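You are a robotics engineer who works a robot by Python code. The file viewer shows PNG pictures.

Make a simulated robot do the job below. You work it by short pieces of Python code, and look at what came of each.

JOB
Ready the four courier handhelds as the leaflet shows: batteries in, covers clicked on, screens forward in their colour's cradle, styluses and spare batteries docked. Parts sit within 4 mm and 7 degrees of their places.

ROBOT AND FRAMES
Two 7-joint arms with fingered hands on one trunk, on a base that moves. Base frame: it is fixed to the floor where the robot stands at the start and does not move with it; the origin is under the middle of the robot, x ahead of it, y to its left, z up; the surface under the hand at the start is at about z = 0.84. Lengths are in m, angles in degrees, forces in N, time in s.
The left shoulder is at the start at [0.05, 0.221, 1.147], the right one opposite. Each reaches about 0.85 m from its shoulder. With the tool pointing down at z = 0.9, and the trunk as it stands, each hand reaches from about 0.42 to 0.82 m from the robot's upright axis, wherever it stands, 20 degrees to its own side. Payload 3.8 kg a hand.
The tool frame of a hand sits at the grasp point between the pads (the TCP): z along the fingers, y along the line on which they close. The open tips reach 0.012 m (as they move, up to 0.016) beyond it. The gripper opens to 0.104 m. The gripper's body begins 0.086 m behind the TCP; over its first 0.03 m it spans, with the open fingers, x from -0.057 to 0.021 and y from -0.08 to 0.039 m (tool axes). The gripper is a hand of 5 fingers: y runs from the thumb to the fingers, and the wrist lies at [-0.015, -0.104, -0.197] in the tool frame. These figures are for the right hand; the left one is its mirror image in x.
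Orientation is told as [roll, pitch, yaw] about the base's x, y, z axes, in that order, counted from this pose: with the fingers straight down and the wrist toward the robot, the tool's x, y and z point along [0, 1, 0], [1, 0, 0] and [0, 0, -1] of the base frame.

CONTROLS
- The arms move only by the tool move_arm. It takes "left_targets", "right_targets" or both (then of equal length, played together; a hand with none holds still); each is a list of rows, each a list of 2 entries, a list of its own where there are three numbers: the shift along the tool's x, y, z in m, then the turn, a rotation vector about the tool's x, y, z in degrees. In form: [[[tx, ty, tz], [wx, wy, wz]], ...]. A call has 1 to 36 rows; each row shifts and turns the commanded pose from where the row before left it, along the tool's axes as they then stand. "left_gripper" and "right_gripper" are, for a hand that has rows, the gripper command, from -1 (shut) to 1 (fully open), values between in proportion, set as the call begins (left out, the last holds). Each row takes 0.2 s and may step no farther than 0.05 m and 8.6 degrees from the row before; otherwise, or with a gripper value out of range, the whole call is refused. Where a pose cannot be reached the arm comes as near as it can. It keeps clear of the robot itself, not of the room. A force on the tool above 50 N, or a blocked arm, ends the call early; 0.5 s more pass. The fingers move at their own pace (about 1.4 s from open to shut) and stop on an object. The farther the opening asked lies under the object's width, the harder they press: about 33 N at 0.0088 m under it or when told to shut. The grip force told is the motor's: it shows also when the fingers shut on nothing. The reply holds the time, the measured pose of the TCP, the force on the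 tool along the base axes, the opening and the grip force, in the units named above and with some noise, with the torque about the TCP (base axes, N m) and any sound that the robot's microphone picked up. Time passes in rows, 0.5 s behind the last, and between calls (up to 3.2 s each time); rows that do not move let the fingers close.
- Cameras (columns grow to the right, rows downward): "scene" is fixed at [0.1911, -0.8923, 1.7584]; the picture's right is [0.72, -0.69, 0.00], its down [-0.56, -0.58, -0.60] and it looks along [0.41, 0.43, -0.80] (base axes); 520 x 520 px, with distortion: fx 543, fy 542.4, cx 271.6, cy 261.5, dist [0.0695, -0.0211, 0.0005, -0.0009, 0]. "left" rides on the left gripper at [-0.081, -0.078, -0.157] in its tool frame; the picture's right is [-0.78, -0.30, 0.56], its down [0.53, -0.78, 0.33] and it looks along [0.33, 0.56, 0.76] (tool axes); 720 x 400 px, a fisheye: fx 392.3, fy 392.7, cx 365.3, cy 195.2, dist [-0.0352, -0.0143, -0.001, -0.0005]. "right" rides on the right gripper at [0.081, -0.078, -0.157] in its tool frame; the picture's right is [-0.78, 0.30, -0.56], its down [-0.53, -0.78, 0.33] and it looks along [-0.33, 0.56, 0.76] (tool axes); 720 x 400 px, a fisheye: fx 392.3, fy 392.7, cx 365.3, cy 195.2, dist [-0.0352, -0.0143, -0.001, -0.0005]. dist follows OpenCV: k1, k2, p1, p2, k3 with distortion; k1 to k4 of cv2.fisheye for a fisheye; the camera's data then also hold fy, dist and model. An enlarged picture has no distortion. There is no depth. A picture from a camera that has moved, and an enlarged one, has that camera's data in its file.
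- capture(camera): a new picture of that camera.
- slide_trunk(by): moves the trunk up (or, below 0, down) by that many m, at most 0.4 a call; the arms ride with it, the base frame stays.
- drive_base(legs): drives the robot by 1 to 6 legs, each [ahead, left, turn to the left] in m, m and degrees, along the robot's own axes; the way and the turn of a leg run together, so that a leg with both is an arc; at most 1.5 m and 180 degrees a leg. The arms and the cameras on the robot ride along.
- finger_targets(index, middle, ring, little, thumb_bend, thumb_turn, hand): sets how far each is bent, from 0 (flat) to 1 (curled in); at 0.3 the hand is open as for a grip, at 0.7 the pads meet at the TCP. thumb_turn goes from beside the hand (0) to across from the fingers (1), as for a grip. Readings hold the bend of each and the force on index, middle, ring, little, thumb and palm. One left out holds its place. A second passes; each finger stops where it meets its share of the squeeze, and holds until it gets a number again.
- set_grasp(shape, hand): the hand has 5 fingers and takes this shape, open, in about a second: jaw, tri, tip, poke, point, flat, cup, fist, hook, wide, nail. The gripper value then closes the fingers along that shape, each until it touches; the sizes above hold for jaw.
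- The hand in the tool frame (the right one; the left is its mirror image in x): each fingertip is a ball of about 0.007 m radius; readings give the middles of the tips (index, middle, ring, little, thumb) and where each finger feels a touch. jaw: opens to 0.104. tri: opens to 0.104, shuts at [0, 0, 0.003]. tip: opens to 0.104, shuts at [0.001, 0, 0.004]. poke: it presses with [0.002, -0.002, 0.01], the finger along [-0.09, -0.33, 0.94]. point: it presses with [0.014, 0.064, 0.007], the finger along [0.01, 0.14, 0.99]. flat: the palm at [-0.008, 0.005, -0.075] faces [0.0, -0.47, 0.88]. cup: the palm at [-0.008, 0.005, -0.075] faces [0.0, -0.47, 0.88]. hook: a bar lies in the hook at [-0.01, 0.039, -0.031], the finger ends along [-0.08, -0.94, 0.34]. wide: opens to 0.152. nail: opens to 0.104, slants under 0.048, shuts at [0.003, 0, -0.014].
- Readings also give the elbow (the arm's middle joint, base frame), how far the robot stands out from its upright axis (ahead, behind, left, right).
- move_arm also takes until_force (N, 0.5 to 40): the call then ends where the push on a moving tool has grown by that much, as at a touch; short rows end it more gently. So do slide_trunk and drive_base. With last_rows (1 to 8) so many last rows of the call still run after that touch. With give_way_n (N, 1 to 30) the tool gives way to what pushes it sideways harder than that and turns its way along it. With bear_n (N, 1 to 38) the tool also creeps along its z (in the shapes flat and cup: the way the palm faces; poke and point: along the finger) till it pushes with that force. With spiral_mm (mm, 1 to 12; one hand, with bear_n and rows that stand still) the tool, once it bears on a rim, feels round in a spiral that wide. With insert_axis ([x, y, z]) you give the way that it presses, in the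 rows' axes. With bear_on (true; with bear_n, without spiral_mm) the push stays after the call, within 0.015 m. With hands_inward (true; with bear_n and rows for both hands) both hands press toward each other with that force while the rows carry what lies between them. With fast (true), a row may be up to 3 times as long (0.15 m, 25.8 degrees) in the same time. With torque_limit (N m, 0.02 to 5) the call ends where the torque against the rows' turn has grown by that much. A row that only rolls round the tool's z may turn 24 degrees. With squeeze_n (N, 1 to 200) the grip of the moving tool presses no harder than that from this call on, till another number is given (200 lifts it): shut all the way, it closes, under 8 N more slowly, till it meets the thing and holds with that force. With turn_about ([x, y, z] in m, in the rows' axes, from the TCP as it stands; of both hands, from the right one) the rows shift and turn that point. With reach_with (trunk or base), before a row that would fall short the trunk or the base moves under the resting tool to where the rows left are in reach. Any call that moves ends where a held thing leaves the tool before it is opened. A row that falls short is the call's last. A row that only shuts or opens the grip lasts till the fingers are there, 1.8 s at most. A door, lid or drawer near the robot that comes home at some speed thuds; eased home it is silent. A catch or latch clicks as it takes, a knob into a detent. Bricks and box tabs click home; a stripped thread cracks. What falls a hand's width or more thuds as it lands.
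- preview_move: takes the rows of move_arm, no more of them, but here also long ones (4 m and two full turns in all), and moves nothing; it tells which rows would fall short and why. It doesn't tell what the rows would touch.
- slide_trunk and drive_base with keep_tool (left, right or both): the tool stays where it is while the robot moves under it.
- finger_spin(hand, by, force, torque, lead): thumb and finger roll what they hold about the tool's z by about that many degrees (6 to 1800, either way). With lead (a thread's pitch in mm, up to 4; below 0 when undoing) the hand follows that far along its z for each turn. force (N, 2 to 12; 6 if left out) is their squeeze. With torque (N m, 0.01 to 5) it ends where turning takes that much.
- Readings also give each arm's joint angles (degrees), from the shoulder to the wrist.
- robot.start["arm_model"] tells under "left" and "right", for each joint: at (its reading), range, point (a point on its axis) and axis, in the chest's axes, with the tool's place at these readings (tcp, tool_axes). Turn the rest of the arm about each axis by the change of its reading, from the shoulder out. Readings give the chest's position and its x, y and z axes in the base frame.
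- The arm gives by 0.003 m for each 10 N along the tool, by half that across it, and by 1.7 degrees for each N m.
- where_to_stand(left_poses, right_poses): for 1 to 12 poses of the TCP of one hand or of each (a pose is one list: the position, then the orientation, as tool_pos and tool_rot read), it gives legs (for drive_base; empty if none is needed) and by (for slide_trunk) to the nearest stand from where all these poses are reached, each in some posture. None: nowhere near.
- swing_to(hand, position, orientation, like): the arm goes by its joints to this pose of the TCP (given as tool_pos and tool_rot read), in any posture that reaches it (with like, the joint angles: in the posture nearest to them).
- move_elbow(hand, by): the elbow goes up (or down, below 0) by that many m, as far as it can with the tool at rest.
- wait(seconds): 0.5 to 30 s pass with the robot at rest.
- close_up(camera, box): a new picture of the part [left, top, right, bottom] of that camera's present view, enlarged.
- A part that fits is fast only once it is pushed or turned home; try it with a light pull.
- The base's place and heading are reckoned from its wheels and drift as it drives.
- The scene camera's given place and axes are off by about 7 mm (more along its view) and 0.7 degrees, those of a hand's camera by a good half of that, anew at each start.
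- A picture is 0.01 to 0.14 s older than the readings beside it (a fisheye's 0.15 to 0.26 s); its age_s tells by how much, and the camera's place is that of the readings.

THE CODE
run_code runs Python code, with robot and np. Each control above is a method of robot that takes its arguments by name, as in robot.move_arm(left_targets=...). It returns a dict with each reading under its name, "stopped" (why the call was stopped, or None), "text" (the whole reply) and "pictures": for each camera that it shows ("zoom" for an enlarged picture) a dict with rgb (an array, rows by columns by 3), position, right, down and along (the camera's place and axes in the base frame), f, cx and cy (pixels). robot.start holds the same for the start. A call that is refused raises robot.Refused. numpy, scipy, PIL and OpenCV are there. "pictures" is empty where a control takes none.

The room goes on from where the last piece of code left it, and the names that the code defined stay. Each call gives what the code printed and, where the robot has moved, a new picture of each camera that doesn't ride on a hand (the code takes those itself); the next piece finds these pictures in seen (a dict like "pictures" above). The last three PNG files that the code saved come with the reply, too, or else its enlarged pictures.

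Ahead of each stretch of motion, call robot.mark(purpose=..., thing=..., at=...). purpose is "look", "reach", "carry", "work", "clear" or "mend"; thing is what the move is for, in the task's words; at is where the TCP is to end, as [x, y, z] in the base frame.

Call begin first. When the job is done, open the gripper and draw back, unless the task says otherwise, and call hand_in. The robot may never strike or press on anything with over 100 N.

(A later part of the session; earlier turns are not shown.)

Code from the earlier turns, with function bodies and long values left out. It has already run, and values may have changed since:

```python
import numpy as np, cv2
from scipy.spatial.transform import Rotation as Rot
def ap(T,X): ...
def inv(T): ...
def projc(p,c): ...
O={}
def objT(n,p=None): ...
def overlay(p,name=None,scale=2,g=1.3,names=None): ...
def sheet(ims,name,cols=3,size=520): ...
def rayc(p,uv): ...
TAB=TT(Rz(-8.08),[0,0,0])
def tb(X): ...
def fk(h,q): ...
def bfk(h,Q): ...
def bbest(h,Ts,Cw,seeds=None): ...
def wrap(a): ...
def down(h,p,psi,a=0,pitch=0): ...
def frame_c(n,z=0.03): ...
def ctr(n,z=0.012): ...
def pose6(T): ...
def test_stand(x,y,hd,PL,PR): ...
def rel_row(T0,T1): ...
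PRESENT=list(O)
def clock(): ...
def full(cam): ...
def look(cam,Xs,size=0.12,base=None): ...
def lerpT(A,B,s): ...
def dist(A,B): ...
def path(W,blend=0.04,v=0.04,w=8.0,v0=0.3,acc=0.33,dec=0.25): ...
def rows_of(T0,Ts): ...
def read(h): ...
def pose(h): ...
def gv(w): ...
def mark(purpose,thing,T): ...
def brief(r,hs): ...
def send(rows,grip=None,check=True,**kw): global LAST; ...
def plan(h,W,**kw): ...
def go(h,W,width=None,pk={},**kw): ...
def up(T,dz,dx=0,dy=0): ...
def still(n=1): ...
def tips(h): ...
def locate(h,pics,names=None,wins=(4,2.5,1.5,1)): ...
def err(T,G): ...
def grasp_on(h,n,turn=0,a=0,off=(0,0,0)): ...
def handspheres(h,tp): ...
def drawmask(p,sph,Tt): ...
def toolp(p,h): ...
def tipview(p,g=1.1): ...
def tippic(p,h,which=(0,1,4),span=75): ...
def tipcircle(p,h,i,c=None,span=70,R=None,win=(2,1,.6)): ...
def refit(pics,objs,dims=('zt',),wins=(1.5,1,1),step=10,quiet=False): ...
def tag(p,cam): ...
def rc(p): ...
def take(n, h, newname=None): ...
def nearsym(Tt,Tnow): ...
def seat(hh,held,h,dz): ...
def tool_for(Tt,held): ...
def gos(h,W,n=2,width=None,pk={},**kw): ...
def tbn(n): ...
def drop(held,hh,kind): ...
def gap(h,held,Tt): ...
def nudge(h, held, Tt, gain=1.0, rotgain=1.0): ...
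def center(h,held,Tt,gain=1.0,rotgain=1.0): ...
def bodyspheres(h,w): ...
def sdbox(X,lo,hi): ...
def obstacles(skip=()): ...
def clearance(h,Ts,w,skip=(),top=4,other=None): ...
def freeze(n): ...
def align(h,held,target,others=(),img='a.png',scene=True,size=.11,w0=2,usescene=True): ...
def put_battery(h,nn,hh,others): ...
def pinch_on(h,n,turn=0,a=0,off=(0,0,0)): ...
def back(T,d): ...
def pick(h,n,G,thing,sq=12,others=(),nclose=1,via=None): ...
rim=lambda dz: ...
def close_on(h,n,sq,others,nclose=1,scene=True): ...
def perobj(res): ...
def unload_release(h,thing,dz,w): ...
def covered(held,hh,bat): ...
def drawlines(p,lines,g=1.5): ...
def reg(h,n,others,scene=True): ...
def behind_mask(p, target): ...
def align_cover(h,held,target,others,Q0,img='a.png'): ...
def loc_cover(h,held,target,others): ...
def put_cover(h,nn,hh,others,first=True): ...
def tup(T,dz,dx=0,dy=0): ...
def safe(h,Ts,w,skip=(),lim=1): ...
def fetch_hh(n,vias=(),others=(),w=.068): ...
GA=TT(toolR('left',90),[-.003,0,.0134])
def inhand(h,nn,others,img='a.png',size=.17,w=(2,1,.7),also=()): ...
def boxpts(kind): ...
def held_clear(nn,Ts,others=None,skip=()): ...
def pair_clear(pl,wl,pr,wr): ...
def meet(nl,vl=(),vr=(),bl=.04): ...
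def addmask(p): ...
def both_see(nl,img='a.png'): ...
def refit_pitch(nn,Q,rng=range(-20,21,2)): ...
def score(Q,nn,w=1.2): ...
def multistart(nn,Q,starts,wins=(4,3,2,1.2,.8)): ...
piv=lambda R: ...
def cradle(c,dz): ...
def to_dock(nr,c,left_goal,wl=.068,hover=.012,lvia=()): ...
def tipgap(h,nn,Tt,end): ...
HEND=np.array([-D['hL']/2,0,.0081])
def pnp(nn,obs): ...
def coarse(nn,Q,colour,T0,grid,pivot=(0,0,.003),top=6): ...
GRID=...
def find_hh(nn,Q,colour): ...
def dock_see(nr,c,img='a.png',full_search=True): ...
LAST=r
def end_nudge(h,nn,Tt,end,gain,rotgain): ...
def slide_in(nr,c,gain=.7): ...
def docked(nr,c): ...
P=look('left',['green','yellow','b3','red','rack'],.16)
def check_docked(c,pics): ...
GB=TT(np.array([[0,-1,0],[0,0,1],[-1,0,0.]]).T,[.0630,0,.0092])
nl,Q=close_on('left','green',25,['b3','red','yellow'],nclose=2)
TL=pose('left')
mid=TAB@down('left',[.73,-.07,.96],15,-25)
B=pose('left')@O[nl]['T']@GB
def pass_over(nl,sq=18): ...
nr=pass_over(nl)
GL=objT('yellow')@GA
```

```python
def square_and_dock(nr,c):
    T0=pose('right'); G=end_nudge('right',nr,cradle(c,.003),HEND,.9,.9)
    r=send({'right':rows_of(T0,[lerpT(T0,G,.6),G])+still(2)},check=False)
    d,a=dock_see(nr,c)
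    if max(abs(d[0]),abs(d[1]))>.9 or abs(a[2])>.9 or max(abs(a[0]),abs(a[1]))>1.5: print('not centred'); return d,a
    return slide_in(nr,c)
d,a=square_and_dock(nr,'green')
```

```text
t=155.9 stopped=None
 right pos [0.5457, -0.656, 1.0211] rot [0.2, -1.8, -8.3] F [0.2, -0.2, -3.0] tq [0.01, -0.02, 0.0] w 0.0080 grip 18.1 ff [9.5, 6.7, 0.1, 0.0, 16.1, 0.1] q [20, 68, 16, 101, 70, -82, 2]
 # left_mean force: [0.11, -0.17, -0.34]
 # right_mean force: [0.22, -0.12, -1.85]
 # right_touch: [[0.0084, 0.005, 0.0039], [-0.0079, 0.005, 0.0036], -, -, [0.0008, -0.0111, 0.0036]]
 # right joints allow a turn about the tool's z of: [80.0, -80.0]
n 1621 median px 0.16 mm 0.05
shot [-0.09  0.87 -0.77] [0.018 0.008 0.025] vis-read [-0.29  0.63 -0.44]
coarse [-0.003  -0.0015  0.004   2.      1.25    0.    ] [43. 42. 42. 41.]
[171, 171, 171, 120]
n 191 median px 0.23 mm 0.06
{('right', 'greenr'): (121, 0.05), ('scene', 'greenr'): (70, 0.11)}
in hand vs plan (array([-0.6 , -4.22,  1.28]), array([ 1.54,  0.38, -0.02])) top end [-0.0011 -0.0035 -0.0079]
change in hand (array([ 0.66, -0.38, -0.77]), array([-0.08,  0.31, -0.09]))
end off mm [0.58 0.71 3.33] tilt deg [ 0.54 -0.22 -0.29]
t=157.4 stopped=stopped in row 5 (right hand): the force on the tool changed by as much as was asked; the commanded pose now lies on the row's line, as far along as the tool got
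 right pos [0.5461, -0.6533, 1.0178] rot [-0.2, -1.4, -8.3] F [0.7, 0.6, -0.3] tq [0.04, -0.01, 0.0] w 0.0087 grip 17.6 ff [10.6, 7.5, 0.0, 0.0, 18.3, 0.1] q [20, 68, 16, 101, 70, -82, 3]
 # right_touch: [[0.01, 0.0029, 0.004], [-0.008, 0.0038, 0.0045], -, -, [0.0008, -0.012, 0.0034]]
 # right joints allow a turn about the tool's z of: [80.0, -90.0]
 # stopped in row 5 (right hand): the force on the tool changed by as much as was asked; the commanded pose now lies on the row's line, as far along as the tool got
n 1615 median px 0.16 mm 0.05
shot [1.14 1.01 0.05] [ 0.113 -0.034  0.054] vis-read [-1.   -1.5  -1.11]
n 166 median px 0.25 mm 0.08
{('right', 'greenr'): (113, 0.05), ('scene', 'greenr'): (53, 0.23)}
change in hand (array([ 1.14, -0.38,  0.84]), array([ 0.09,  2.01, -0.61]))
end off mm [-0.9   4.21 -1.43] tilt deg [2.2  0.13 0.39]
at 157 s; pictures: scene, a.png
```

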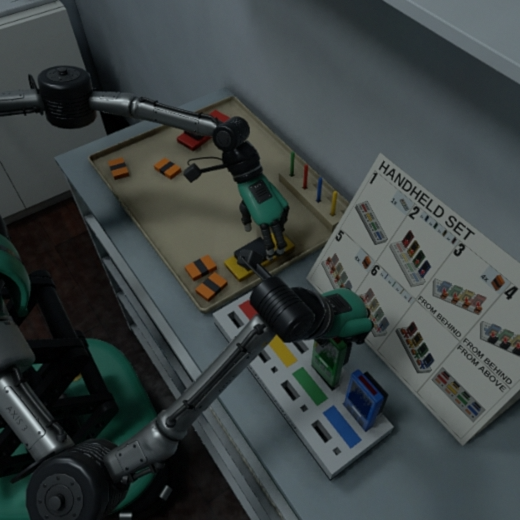

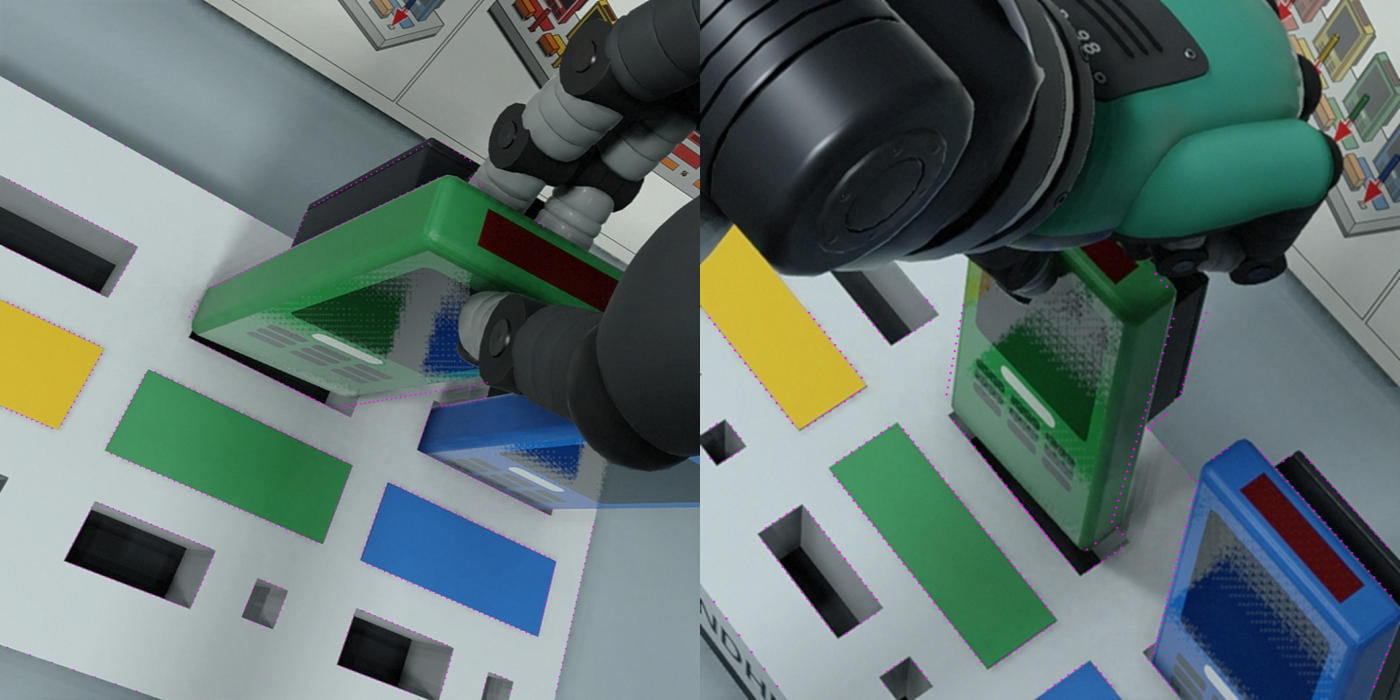

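```python
d,a=dock_see(nr,'green'); print(tips('right')[[0,1,4]])
```

```text
n 1580 median px 0.16 mm 0.05
shot [ 1.06  0.93 -0.  ] [ 0.102 -0.018  0.046] vis-read [-1.01 -1.44 -1.07]
coarse [-0.003  -0.0015  0.004   1.      2.5    -3.    ] [39. 38. 38. 37.]
[165, 165, 165, 147]
n 190 median px 0.31 mm 0.09
{('right', 'greenr'): (122, 0.07), ('scene', 'greenr'): (68, 0.12)}
in hand vs plan (array([ 0.21, -3.64,  0.32]), array([ 0.05,  1.36, -3.77])) top end [-0.001  -0.0047 -0.0091]
change in hand (array([-0.33,  0.96, -1.79]), array([-1.65, -0.96, -3.09]))
end off mm [1.92 3.04 0.64] tilt deg [ 1.12 -1.44  3.49]
[[ 0.0098  0.0066  0.0037]
 [-0.0084  0.009   0.0042]
 [-0.0001 -0.0167  0.003 ]]
at 157 s; pictures: a.png
```

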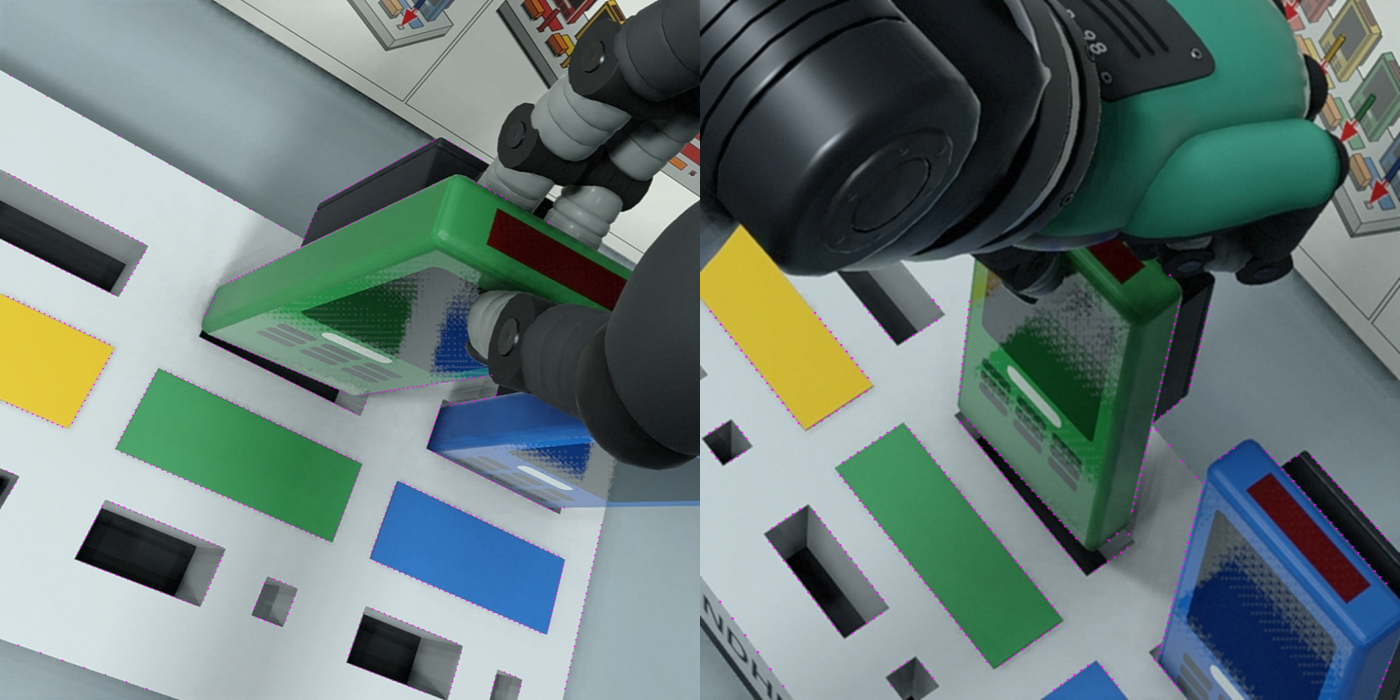

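```python
import inspect
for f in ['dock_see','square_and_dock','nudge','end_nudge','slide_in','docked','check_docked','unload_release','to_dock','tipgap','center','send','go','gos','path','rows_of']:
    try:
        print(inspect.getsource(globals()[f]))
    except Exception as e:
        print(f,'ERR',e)
```

```text
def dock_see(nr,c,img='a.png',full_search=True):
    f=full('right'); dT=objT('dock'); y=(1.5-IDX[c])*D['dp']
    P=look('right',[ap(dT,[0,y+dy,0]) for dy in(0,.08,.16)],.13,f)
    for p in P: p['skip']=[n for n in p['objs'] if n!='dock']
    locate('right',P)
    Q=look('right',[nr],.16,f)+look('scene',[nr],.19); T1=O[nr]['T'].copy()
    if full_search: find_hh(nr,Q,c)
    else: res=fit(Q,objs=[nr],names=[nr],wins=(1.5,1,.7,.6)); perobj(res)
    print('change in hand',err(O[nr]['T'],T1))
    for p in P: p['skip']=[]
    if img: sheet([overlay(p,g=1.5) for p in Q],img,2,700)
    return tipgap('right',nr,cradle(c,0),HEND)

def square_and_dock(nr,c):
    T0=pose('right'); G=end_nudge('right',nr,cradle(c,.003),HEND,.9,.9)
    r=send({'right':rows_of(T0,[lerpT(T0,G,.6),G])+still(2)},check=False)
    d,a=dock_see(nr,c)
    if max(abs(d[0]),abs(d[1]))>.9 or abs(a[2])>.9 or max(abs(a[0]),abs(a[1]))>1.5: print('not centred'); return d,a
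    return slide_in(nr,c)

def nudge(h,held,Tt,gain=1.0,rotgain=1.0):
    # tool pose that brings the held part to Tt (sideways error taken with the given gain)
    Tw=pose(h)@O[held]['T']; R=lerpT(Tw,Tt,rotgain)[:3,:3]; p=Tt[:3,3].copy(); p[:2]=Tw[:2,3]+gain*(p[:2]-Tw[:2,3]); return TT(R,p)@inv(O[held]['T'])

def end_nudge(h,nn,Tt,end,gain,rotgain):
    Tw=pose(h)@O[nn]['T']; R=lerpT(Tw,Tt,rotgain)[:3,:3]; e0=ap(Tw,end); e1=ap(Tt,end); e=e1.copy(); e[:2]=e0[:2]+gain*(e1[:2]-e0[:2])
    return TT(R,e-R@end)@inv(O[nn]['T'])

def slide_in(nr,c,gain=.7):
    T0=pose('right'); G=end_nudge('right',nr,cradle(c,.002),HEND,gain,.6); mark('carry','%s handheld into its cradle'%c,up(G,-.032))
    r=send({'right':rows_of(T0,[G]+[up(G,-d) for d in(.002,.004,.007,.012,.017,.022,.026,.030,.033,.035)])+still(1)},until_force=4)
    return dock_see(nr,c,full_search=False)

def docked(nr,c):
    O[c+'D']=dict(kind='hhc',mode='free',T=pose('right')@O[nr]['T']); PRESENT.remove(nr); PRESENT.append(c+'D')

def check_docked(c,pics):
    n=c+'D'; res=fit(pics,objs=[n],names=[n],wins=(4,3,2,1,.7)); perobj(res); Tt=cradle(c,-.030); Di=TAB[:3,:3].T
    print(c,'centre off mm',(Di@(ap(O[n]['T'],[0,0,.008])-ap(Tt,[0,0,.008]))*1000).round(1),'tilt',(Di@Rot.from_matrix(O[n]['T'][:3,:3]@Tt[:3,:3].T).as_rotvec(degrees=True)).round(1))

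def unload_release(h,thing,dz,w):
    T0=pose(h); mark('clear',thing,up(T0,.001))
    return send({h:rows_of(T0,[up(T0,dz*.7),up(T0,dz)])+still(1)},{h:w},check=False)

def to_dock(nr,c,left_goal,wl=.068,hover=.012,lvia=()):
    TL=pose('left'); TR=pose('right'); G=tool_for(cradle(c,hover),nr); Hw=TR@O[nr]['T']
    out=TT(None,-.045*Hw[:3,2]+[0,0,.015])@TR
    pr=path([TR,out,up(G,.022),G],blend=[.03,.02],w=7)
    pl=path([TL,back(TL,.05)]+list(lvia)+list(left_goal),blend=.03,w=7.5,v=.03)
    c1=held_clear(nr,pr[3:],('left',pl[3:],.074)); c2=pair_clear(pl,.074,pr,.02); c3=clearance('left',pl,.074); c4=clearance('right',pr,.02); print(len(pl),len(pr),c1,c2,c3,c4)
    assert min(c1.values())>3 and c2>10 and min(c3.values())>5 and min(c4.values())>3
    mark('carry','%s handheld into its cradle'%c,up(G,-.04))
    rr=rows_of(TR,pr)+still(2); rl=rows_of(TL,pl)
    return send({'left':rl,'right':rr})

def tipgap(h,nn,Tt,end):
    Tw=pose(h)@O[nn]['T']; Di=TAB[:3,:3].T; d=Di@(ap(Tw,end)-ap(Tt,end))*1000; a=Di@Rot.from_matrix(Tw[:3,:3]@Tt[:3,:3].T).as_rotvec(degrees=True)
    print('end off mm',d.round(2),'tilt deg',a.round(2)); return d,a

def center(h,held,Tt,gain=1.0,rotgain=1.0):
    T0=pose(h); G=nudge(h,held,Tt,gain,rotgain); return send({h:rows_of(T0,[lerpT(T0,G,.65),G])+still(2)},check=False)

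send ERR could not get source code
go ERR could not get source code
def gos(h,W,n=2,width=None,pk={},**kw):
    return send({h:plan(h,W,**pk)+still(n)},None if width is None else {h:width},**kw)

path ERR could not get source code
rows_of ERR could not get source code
at 157 s; pictures: none, as the robot has not moved
```

```python
d,a=dock_see(nr,'green')
print(brief(LAST) if callable(brief) else '')
print(LAST['text'][:1500])
```

```text
n 1611 median px 0.16 mm 0.05
shot [1.06 0.93 0.  ] [ 0.101 -0.019  0.046] vis-read [-1.   -1.44 -1.07]
coarse [-0.003  -0.0015  0.004   1.      2.5    -3.    ] [40. 38. 38. 38.]
[164, 164, 164, 150]
n 189 median px 0.27 mm 0.09
{('right', 'greenr'): (121, 0.08), ('scene', 'greenr'): (68, 0.1)}
in hand vs plan (array([ 0.22, -3.69,  0.21]), array([ 0.04,  1.33, -3.75])) top end [-0.0009 -0.0048 -0.0092]
change in hand (array([ 0.  , -0.05, -0.11]), array([-0.02, -0.03,  0.02]))
end off mm [1.89 3.   0.75] tilt deg [ 1.09 -1.45  3.47]
Traceback (most recent call last):
  File "code91", line 2, in <module>
    print(brief(LAST) if callable(brief) else '')
          ~~~~~^^^^^^
TypeError: brief() missing 1 required positional argument: 'hs'
at 157 s; pictures: a.png
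```

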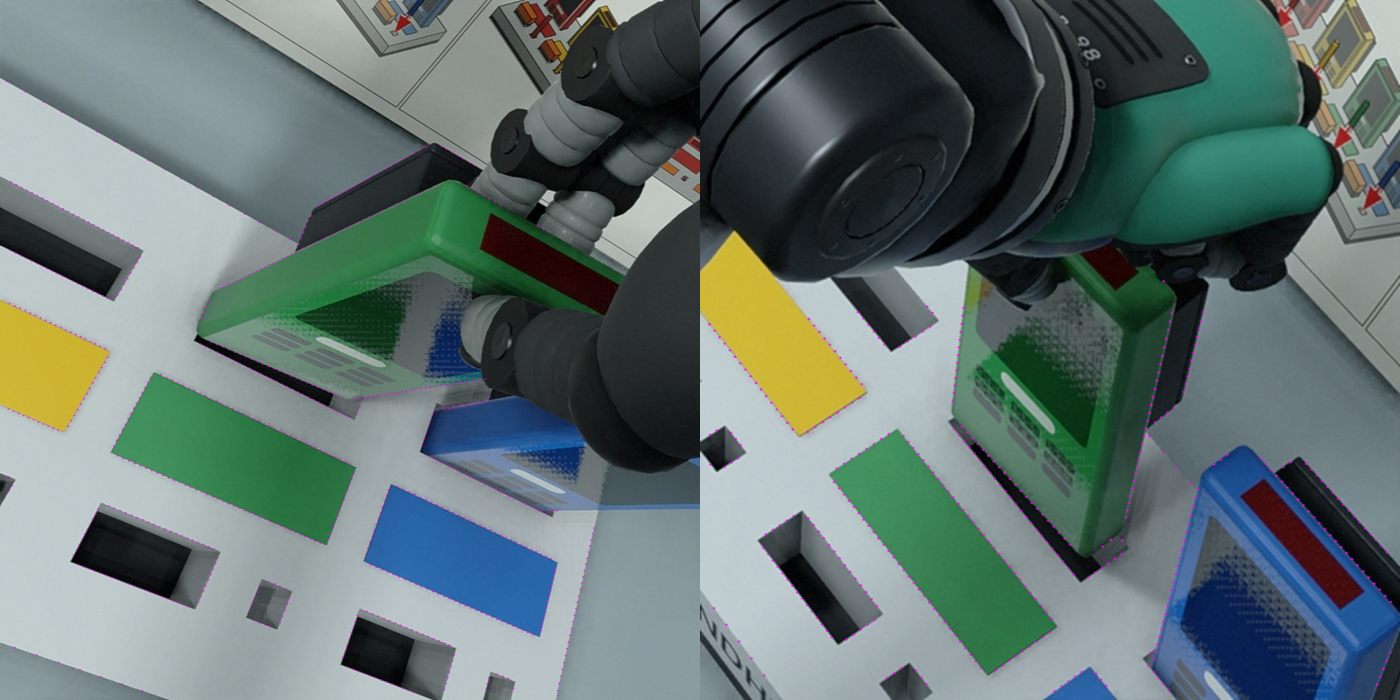

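```python
T0=pose('right'); G=end_nudge('right',nr,cradle('green',.003),HEND,.8,.6)
mark('mend','green handheld into its cradle',G)
r=send({'right':rows_of(T0,[up(T0,.002),lerpT(up(T0,.002),G,.6),G])+still(2)},check=False)
d,a=dock_see(nr,'green')
```

```text
t=158.5 stopped=None
 right pos [0.5481, -0.6567, 1.0195] rot [-0.7, -0.9, -10.1] F [1.0, -0.3, -3.0] tq [0.0, -0.01, 0.01] w 0.0087 grip 17.7 ff [9.9, 5.8, 0.1, 0.0, 15.7, 0.0] q [21, 69, 14, 102, 69, -82, 5]
 # left_mean force: [0.17, -0.02, -0.42]
 # right_mean force: [0.36, 0.28, -2.11]
 # right_touch: [[0.0092, 0.0045, 0.0044], [-0.008, 0.0038, 0.0038], -, -, [0.0008, -0.0117, 0.0033]]
 # right joints allow a turn about the tool's z of: [70.0, -90.0]
n 1628 median px 0.16 mm 0.05
shot [ 0.26  0.66 -1.78] [ 0.036 -0.031 -0.089] vis-read [-2.36  0.86 -1.03]
coarse [-0.003  -0.0015  0.004   1.      1.25    0.    ] [42. 41. 40. 40.]
[165, 165, 165, 165]
n 189 median px 0.29 mm 0.08
{('right', 'greenr'): (116, 0.08), ('scene', 'greenr'): (73, 0.11)}
in hand vs plan (array([-0.47, -3.49,  0.32]), array([-0.14,  0.1 ,  0.2 ])) top end [-0.0006 -0.0049 -0.0091]
change in hand (array([-0.69,  0.2 ,  0.11]), array([-0.17, -1.23,  3.95]))
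end off mm [ 1.47 -2.06  2.43] tilt deg [-0.67 -0.94 -2.26]
at 159 s; pictures: scene, a.png
```

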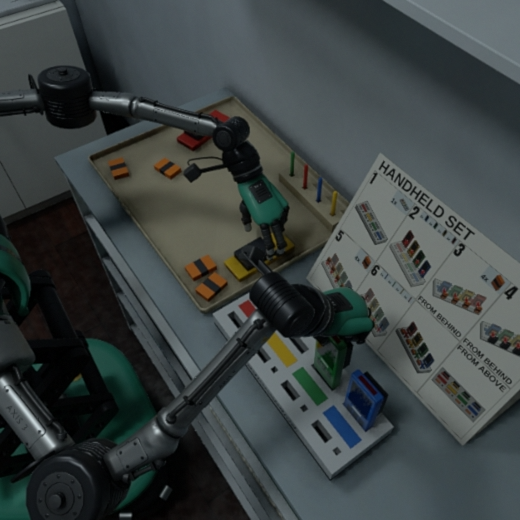

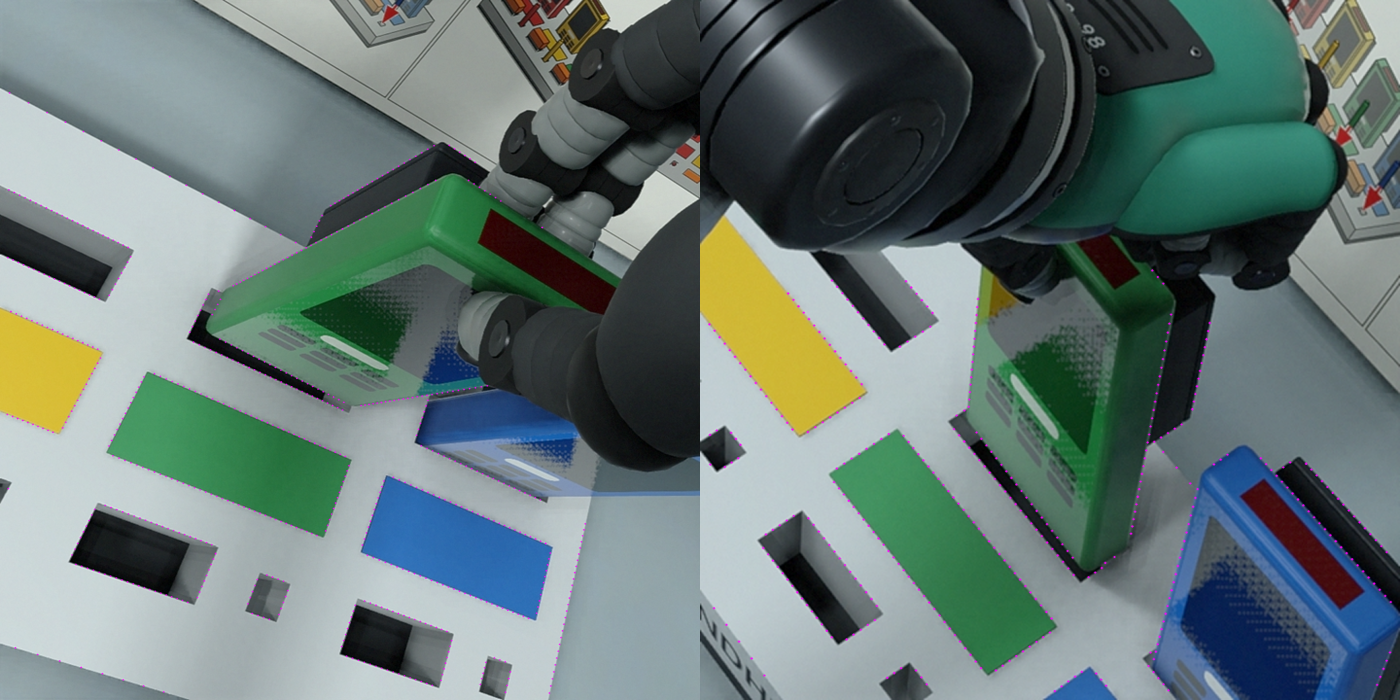

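```python
T0=pose('right'); G=end_nudge('right',nr,cradle('green',.002),HEND,.95,.95)
r=send({'right':rows_of(T0,[lerpT(T0,G,.6),G])+still(2)},check=False)
d,a=dock_see(nr,'green')
```

```text
t=159.4 stopped=None
 right pos [0.548, -0.6553, 1.0184] rot [-0.1, 0.1, -8.3] F [0.6, 1.0, -2.1] tq [-0.04, -0.01, -0.01] w 0.0087 grip 17.8 ff [9.9, 5.8, 0.1, 0.0, 15.8, 0.0] q [23, 70, 12, 100, 71, -82, 3]
 # left_mean force: [0.06, -0.23, -0.09]
 # right_mean force: [0.48, 0.03, -2.28]
 # right_touch: [[0.0089, 0.0035, 0.004], [-0.0078, 0.0038, 0.0045], -, -, [0.0007, -0.0109, 0.0032]]
 # right joints allow a turn about the tool's z of: [80.0, -80.0]
n 1620 median px 0.18 mm 0.06
shot [-0.43  1.18 -0.13] [ 0.127 -0.027 -0.124] vis-read [-0.96  0.39 -0.98]
coarse [-0.003  -0.0015  0.004   1.      1.25    0.    ] [45. 44. 43. 42.]
[138, 138, 138, 138]
n 195 median px 0.45 mm 0.15
{('right', 'greenr'): (119, 0.09), ('scene', 'greenr'): (76, 0.3)}
in hand vs plan (array([-0.55, -3.34,  2.93]), array([1.01, 0.75, 0.4 ])) top end [-0.0016 -0.0033 -0.0064]
change in hand (array([-0.08,  0.15,  2.61]), array([1.14, 0.66, 0.21]))
end off mm [-0.86  1.42 -1.32] tilt deg [ 0.73  1.15 -0.64]
at 159 s; pictures: scene, a.png
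```

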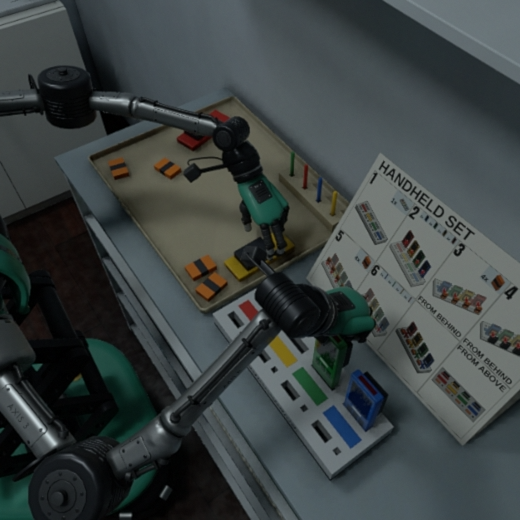

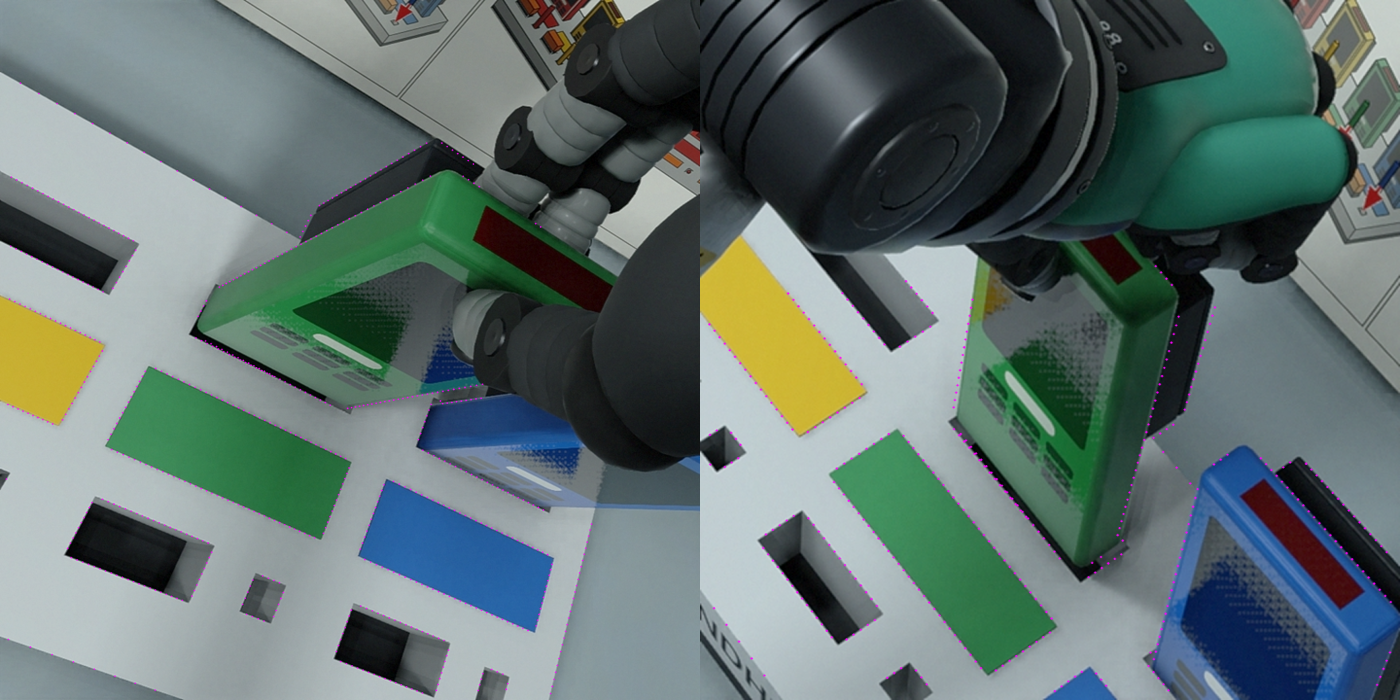

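```python
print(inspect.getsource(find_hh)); 
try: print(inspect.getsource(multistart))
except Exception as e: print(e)
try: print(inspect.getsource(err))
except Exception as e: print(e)
Tb=O[nr]['T'].copy()
Tp=Tb.copy(); Tp[:3,3]-=np.array([-0.08,0.15,2.61])/1000; Tp[:3,:3]=Rot.from_rotvec(-np.array([1.14,.66,.21]),degrees=True).as_matrix()@Tb[:3,:3]
print(err(Tb,Tp))
O[nr]['T']=Tp.copy()
d,a=dock_see(nr,'green',full_search=False)
```

```text
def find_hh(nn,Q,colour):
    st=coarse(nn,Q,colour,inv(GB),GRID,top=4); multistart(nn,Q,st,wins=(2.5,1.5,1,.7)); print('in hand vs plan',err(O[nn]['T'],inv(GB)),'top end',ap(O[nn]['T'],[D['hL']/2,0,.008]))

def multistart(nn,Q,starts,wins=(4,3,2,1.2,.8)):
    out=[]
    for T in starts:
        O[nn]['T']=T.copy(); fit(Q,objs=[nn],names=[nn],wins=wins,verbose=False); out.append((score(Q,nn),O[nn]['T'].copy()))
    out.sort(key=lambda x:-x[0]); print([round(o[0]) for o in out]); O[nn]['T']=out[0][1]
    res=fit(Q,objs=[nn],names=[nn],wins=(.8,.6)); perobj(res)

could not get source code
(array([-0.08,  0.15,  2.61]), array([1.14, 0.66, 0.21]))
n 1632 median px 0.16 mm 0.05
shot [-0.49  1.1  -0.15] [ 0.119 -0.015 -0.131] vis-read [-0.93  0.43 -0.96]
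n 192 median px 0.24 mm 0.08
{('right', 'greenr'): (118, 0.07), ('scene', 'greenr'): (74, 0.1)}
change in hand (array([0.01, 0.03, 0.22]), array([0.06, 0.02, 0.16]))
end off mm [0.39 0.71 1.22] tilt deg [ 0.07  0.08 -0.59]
at 159 s; pictures: a.png
```

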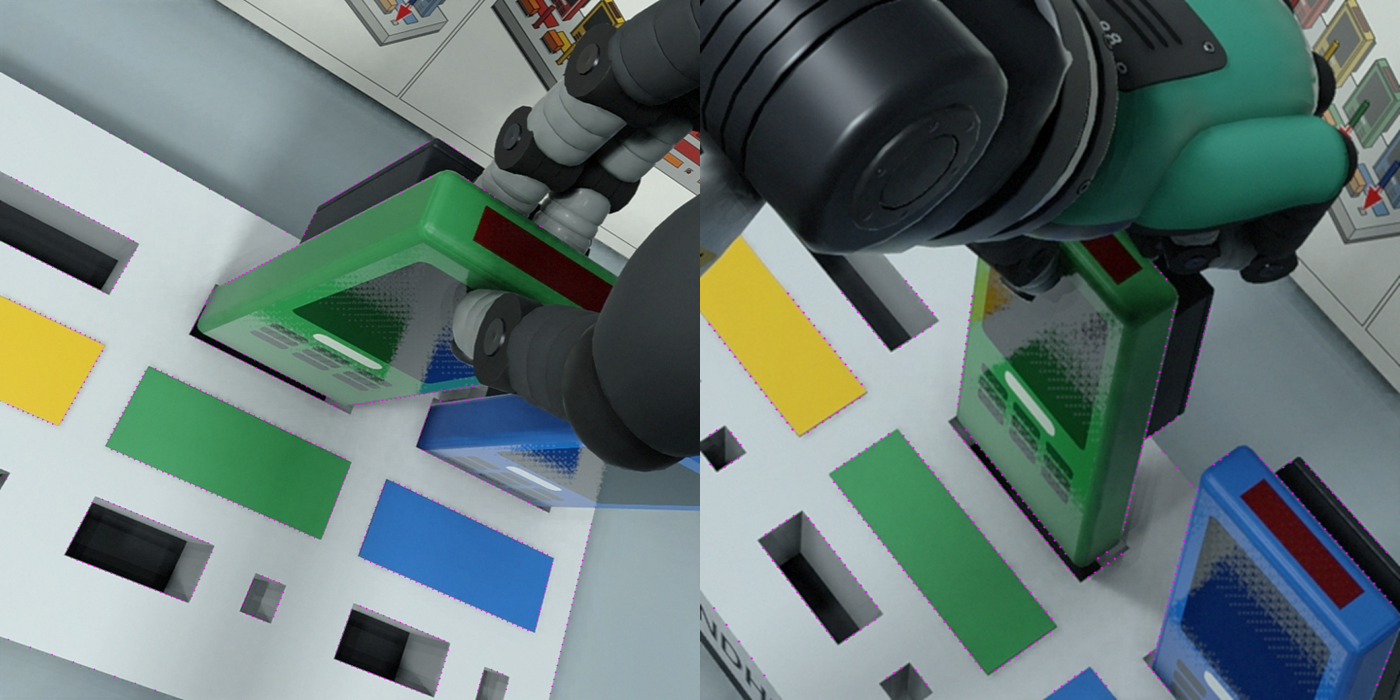

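```python
def find_hh(nn,Q,colour):
    T1=O[nn]['T'].copy()
    st=coarse(nn,Q,colour,inv(GB),GRID,top=4); multistart(nn,Q,[T1]+list(st),wins=(2.5,1.5,1,.7)); print('in hand vs plan',err(O[nn]['T'],inv(GB)))
def slide_in(nr,c,gain=.9,h=.0013):
    T0=pose('right'); G=end_nudge('right',nr,cradle(c,h),HEND,gain,.8); mark('carry','%s handheld into its cradle'%c,up(G,-.030))
    r=send({'right':rows_of(T0,[G]+[up(G,-d) for d in(.001,.003,.006,.011,.016,.021,.025,.028,.031,.034)])+still(1)},until_force=4)
    return dock_see(nr,c,full_search=False)
d,a=slide_in(nr,'green')
```

```text
t=162.3 stopped=stopped in row 12 (right hand): the force on the tool changed by as much as was asked; the commanded pose now lies on the row's line, as far along as the tool got
 right pos [0.5474, -0.6551, 0.9894] rot [-0.1, 0.1, -8.0] F [0.7, 0.1, -1.1] tq [0.0, 0.02, -0.05] w 0.0083 grip 18.2 ff [11.1, 6.3, 0.1, 0.0, 17.0, 0.0] q [18, 67, 14, 100, 69, -80, 1]
 # right_touch: [[0.01, 0.0037, 0.0042], [-0.009, 0.0037, 0.0036], -, -, [-0.0004, -0.0117, 0.0029]]
 # right joints allow a turn about the tool's z of: [80.0, -90.0]
 # stopped in row 12 (right hand): the force on the tool changed by as much as was asked; the commanded pose now lies on the row's line, as far along as the tool got
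n 1641 median px 0.17 mm 0.05
shot [-0.34  1.53 -0.3 ] [0.036 0.021 0.045] vis-read [-1.04 -0.67 -0.71]
n 125 median px 0.38 mm 0.10
{('right', 'greenr'): (83, 0.08), ('scene', 'greenr'): (42, 0.18)}
change in hand (array([-0.32,  0.02,  0.24]), array([ 0.23,  0.4 , -1.61]))
end off mm [ -0.35   0.05 -27.79] tilt deg [0.46 0.27 1.39]
at 162 s; pictures: scene, a.png
```

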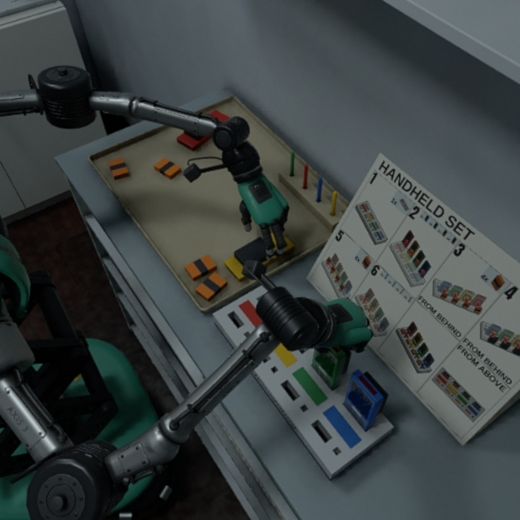

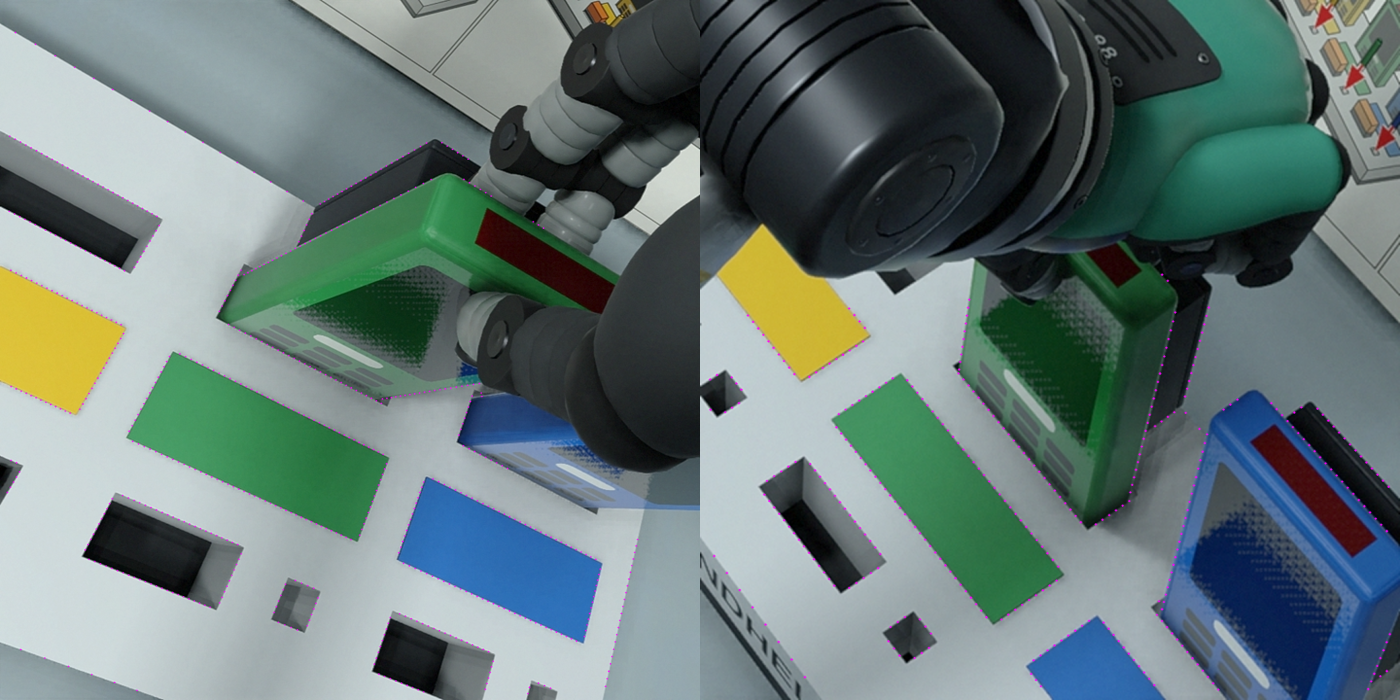

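```python
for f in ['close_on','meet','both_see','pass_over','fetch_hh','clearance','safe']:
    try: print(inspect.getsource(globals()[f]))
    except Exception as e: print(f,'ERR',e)
print(PRESENT)
print(GA.round(4)); print(tb(objT('yellow')).round(4))
f=full('left'); P=look('left',['yellow'],.2,f)+look('scene',['yellow'],.22)
sheet([overlay(p,g=1.5) for p in P],'a.png',2,700)
```

```text
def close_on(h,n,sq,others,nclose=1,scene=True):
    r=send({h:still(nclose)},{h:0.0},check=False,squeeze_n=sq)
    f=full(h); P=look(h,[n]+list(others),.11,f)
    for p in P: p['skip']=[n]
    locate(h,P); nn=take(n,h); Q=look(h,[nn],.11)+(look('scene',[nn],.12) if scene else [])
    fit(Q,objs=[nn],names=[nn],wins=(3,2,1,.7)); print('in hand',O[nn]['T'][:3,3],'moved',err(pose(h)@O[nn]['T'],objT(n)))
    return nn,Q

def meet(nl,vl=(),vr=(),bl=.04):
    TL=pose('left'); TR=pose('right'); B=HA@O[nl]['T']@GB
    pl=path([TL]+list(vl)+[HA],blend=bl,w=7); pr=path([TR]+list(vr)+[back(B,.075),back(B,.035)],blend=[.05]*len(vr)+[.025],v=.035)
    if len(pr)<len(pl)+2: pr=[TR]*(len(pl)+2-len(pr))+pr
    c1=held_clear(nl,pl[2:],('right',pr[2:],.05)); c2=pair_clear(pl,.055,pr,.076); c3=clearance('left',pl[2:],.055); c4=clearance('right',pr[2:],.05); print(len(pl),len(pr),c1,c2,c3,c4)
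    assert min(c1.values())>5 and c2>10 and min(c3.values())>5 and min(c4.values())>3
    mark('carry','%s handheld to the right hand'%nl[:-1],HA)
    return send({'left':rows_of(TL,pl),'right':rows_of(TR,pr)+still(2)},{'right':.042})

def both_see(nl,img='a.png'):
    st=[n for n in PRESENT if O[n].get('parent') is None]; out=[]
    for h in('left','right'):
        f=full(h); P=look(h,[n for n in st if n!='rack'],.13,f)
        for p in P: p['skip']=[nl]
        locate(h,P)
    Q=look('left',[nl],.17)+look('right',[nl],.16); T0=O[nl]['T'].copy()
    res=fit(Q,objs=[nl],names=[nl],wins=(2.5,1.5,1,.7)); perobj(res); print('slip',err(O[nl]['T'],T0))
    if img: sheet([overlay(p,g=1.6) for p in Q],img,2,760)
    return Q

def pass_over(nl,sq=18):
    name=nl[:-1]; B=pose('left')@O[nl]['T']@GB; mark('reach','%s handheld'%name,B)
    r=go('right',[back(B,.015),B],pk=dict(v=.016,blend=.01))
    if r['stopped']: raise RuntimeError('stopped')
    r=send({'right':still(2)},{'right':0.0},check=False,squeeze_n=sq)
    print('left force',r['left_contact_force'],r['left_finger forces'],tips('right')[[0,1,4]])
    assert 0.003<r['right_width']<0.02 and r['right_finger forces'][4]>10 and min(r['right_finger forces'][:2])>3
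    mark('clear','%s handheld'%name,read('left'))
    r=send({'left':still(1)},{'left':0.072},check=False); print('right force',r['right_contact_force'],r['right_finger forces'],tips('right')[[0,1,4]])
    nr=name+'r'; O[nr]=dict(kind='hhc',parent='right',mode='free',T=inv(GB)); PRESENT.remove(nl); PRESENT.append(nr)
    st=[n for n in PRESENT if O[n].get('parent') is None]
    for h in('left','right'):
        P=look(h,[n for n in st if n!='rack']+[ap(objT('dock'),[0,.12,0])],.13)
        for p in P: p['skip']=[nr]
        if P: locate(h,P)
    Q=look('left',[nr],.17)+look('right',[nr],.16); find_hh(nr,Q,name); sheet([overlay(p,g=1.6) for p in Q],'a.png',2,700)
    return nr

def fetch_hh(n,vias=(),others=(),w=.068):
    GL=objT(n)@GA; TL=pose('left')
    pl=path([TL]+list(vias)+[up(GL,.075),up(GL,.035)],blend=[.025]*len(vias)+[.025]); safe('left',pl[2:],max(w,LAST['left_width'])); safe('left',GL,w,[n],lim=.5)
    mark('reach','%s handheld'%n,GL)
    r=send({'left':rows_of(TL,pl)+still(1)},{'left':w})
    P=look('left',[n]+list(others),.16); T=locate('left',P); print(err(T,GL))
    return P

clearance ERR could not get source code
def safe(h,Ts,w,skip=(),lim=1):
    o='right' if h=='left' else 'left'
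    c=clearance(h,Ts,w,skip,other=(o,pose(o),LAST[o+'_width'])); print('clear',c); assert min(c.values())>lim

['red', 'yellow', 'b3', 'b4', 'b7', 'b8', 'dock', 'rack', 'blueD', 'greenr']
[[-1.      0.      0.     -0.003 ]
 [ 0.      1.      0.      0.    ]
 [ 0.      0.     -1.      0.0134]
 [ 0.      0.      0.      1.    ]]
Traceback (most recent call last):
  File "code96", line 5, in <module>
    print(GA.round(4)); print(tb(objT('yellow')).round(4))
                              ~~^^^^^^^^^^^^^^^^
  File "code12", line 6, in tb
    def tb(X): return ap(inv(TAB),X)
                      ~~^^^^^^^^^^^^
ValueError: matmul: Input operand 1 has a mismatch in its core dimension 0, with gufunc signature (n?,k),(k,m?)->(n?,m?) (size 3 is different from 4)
at 162 s; pictures: none, as the robot has not moved
```

```python
print((inv(TAB)@objT('yellow')).round(4))
f=full('left'); P=look('left',['yellow'],.2,f)+look('scene',['yellow'],.22)
sheet([overlay(p,g=1.5) for p in P],'a.png',2,760)
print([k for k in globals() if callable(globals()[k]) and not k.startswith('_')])
print(P[0].keys())
```

```text
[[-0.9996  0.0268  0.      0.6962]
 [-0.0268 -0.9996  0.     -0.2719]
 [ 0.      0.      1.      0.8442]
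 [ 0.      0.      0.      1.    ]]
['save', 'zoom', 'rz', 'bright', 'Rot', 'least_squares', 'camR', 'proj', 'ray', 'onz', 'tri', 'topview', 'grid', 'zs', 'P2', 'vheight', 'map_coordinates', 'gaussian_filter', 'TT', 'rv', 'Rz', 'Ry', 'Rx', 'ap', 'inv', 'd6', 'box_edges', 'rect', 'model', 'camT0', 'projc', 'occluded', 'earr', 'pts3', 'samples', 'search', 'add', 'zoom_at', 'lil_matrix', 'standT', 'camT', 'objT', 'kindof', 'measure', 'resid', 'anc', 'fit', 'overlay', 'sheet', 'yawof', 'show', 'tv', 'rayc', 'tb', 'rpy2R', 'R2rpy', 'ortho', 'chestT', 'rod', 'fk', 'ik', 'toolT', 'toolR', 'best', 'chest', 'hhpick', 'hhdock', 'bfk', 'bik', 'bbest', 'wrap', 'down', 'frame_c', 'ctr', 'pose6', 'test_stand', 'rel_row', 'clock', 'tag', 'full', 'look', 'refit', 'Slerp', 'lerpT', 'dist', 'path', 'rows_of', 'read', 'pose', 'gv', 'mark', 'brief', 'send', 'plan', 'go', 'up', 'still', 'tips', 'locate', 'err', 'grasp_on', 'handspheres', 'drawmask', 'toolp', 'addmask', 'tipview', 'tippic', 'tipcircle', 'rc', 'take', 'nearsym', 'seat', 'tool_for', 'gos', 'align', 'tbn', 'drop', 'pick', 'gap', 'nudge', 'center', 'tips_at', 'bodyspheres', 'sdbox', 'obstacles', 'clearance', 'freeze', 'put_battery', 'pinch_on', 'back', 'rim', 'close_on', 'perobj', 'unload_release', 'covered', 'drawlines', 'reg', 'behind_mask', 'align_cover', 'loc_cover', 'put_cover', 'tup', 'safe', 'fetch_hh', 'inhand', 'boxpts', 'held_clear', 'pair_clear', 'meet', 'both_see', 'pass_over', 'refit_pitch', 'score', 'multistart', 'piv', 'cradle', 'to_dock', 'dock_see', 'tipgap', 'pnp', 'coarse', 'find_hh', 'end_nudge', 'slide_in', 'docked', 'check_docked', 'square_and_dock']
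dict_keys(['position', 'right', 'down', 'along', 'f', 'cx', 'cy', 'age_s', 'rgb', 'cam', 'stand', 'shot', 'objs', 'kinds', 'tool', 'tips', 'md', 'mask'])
at 162 s; pictures: a.png
```

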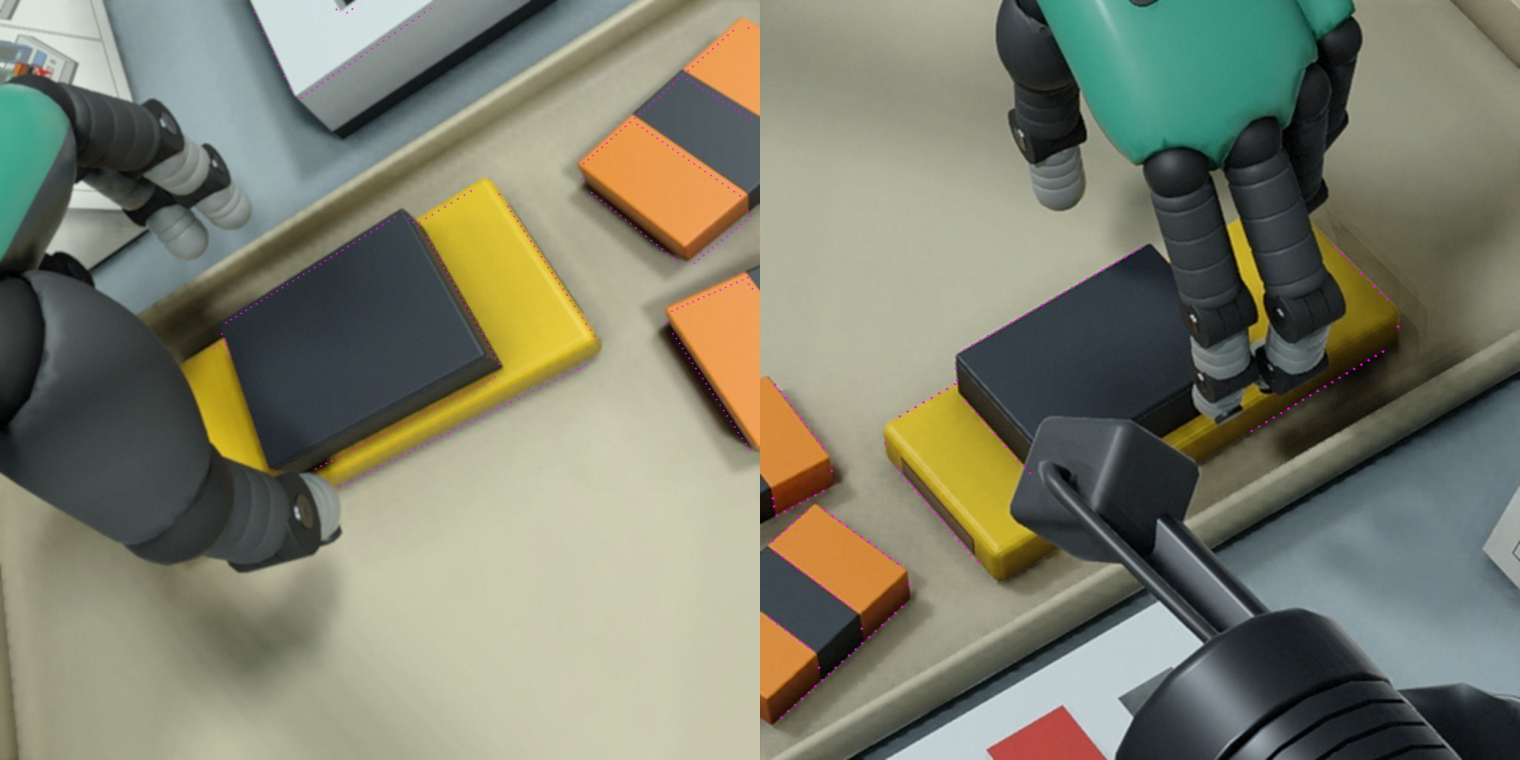

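```python
f=full('left'); P=look('left',['yellow','b7','b8'],.16,f); T=locate('left',P); print(err(T,objT('yellow')@GA))
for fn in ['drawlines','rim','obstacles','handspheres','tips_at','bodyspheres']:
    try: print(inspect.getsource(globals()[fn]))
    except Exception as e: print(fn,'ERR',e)
pt=ap(TAB,[.70,-.325,.855])
A=look('left',[pt],.09)[0]; B=look('scene',[pt],.09)[0]
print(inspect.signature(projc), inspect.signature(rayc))
sheet([A['rgb'],B['rgb']],'a.png',2,760)
print(A['rgb'].shape,B['rgb'].shape)
```

```text
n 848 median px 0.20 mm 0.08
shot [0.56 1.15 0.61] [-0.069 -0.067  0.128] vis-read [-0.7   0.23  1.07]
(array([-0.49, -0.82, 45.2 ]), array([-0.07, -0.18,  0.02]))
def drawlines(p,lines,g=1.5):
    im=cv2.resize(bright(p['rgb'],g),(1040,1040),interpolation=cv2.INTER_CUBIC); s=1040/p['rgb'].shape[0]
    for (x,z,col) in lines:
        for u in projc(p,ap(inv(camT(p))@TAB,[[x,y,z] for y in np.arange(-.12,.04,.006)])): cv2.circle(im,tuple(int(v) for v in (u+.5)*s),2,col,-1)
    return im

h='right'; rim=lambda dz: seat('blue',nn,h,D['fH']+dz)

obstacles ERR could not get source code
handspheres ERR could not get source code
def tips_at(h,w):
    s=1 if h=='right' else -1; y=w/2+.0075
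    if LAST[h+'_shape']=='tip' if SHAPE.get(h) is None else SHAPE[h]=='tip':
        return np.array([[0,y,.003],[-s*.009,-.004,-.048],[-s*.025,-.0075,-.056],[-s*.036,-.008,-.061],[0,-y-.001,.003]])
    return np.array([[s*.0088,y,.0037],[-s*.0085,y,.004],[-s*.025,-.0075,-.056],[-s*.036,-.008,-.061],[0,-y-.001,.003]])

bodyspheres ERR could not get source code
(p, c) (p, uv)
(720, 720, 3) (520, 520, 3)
at 162 s; pictures: a.png
```

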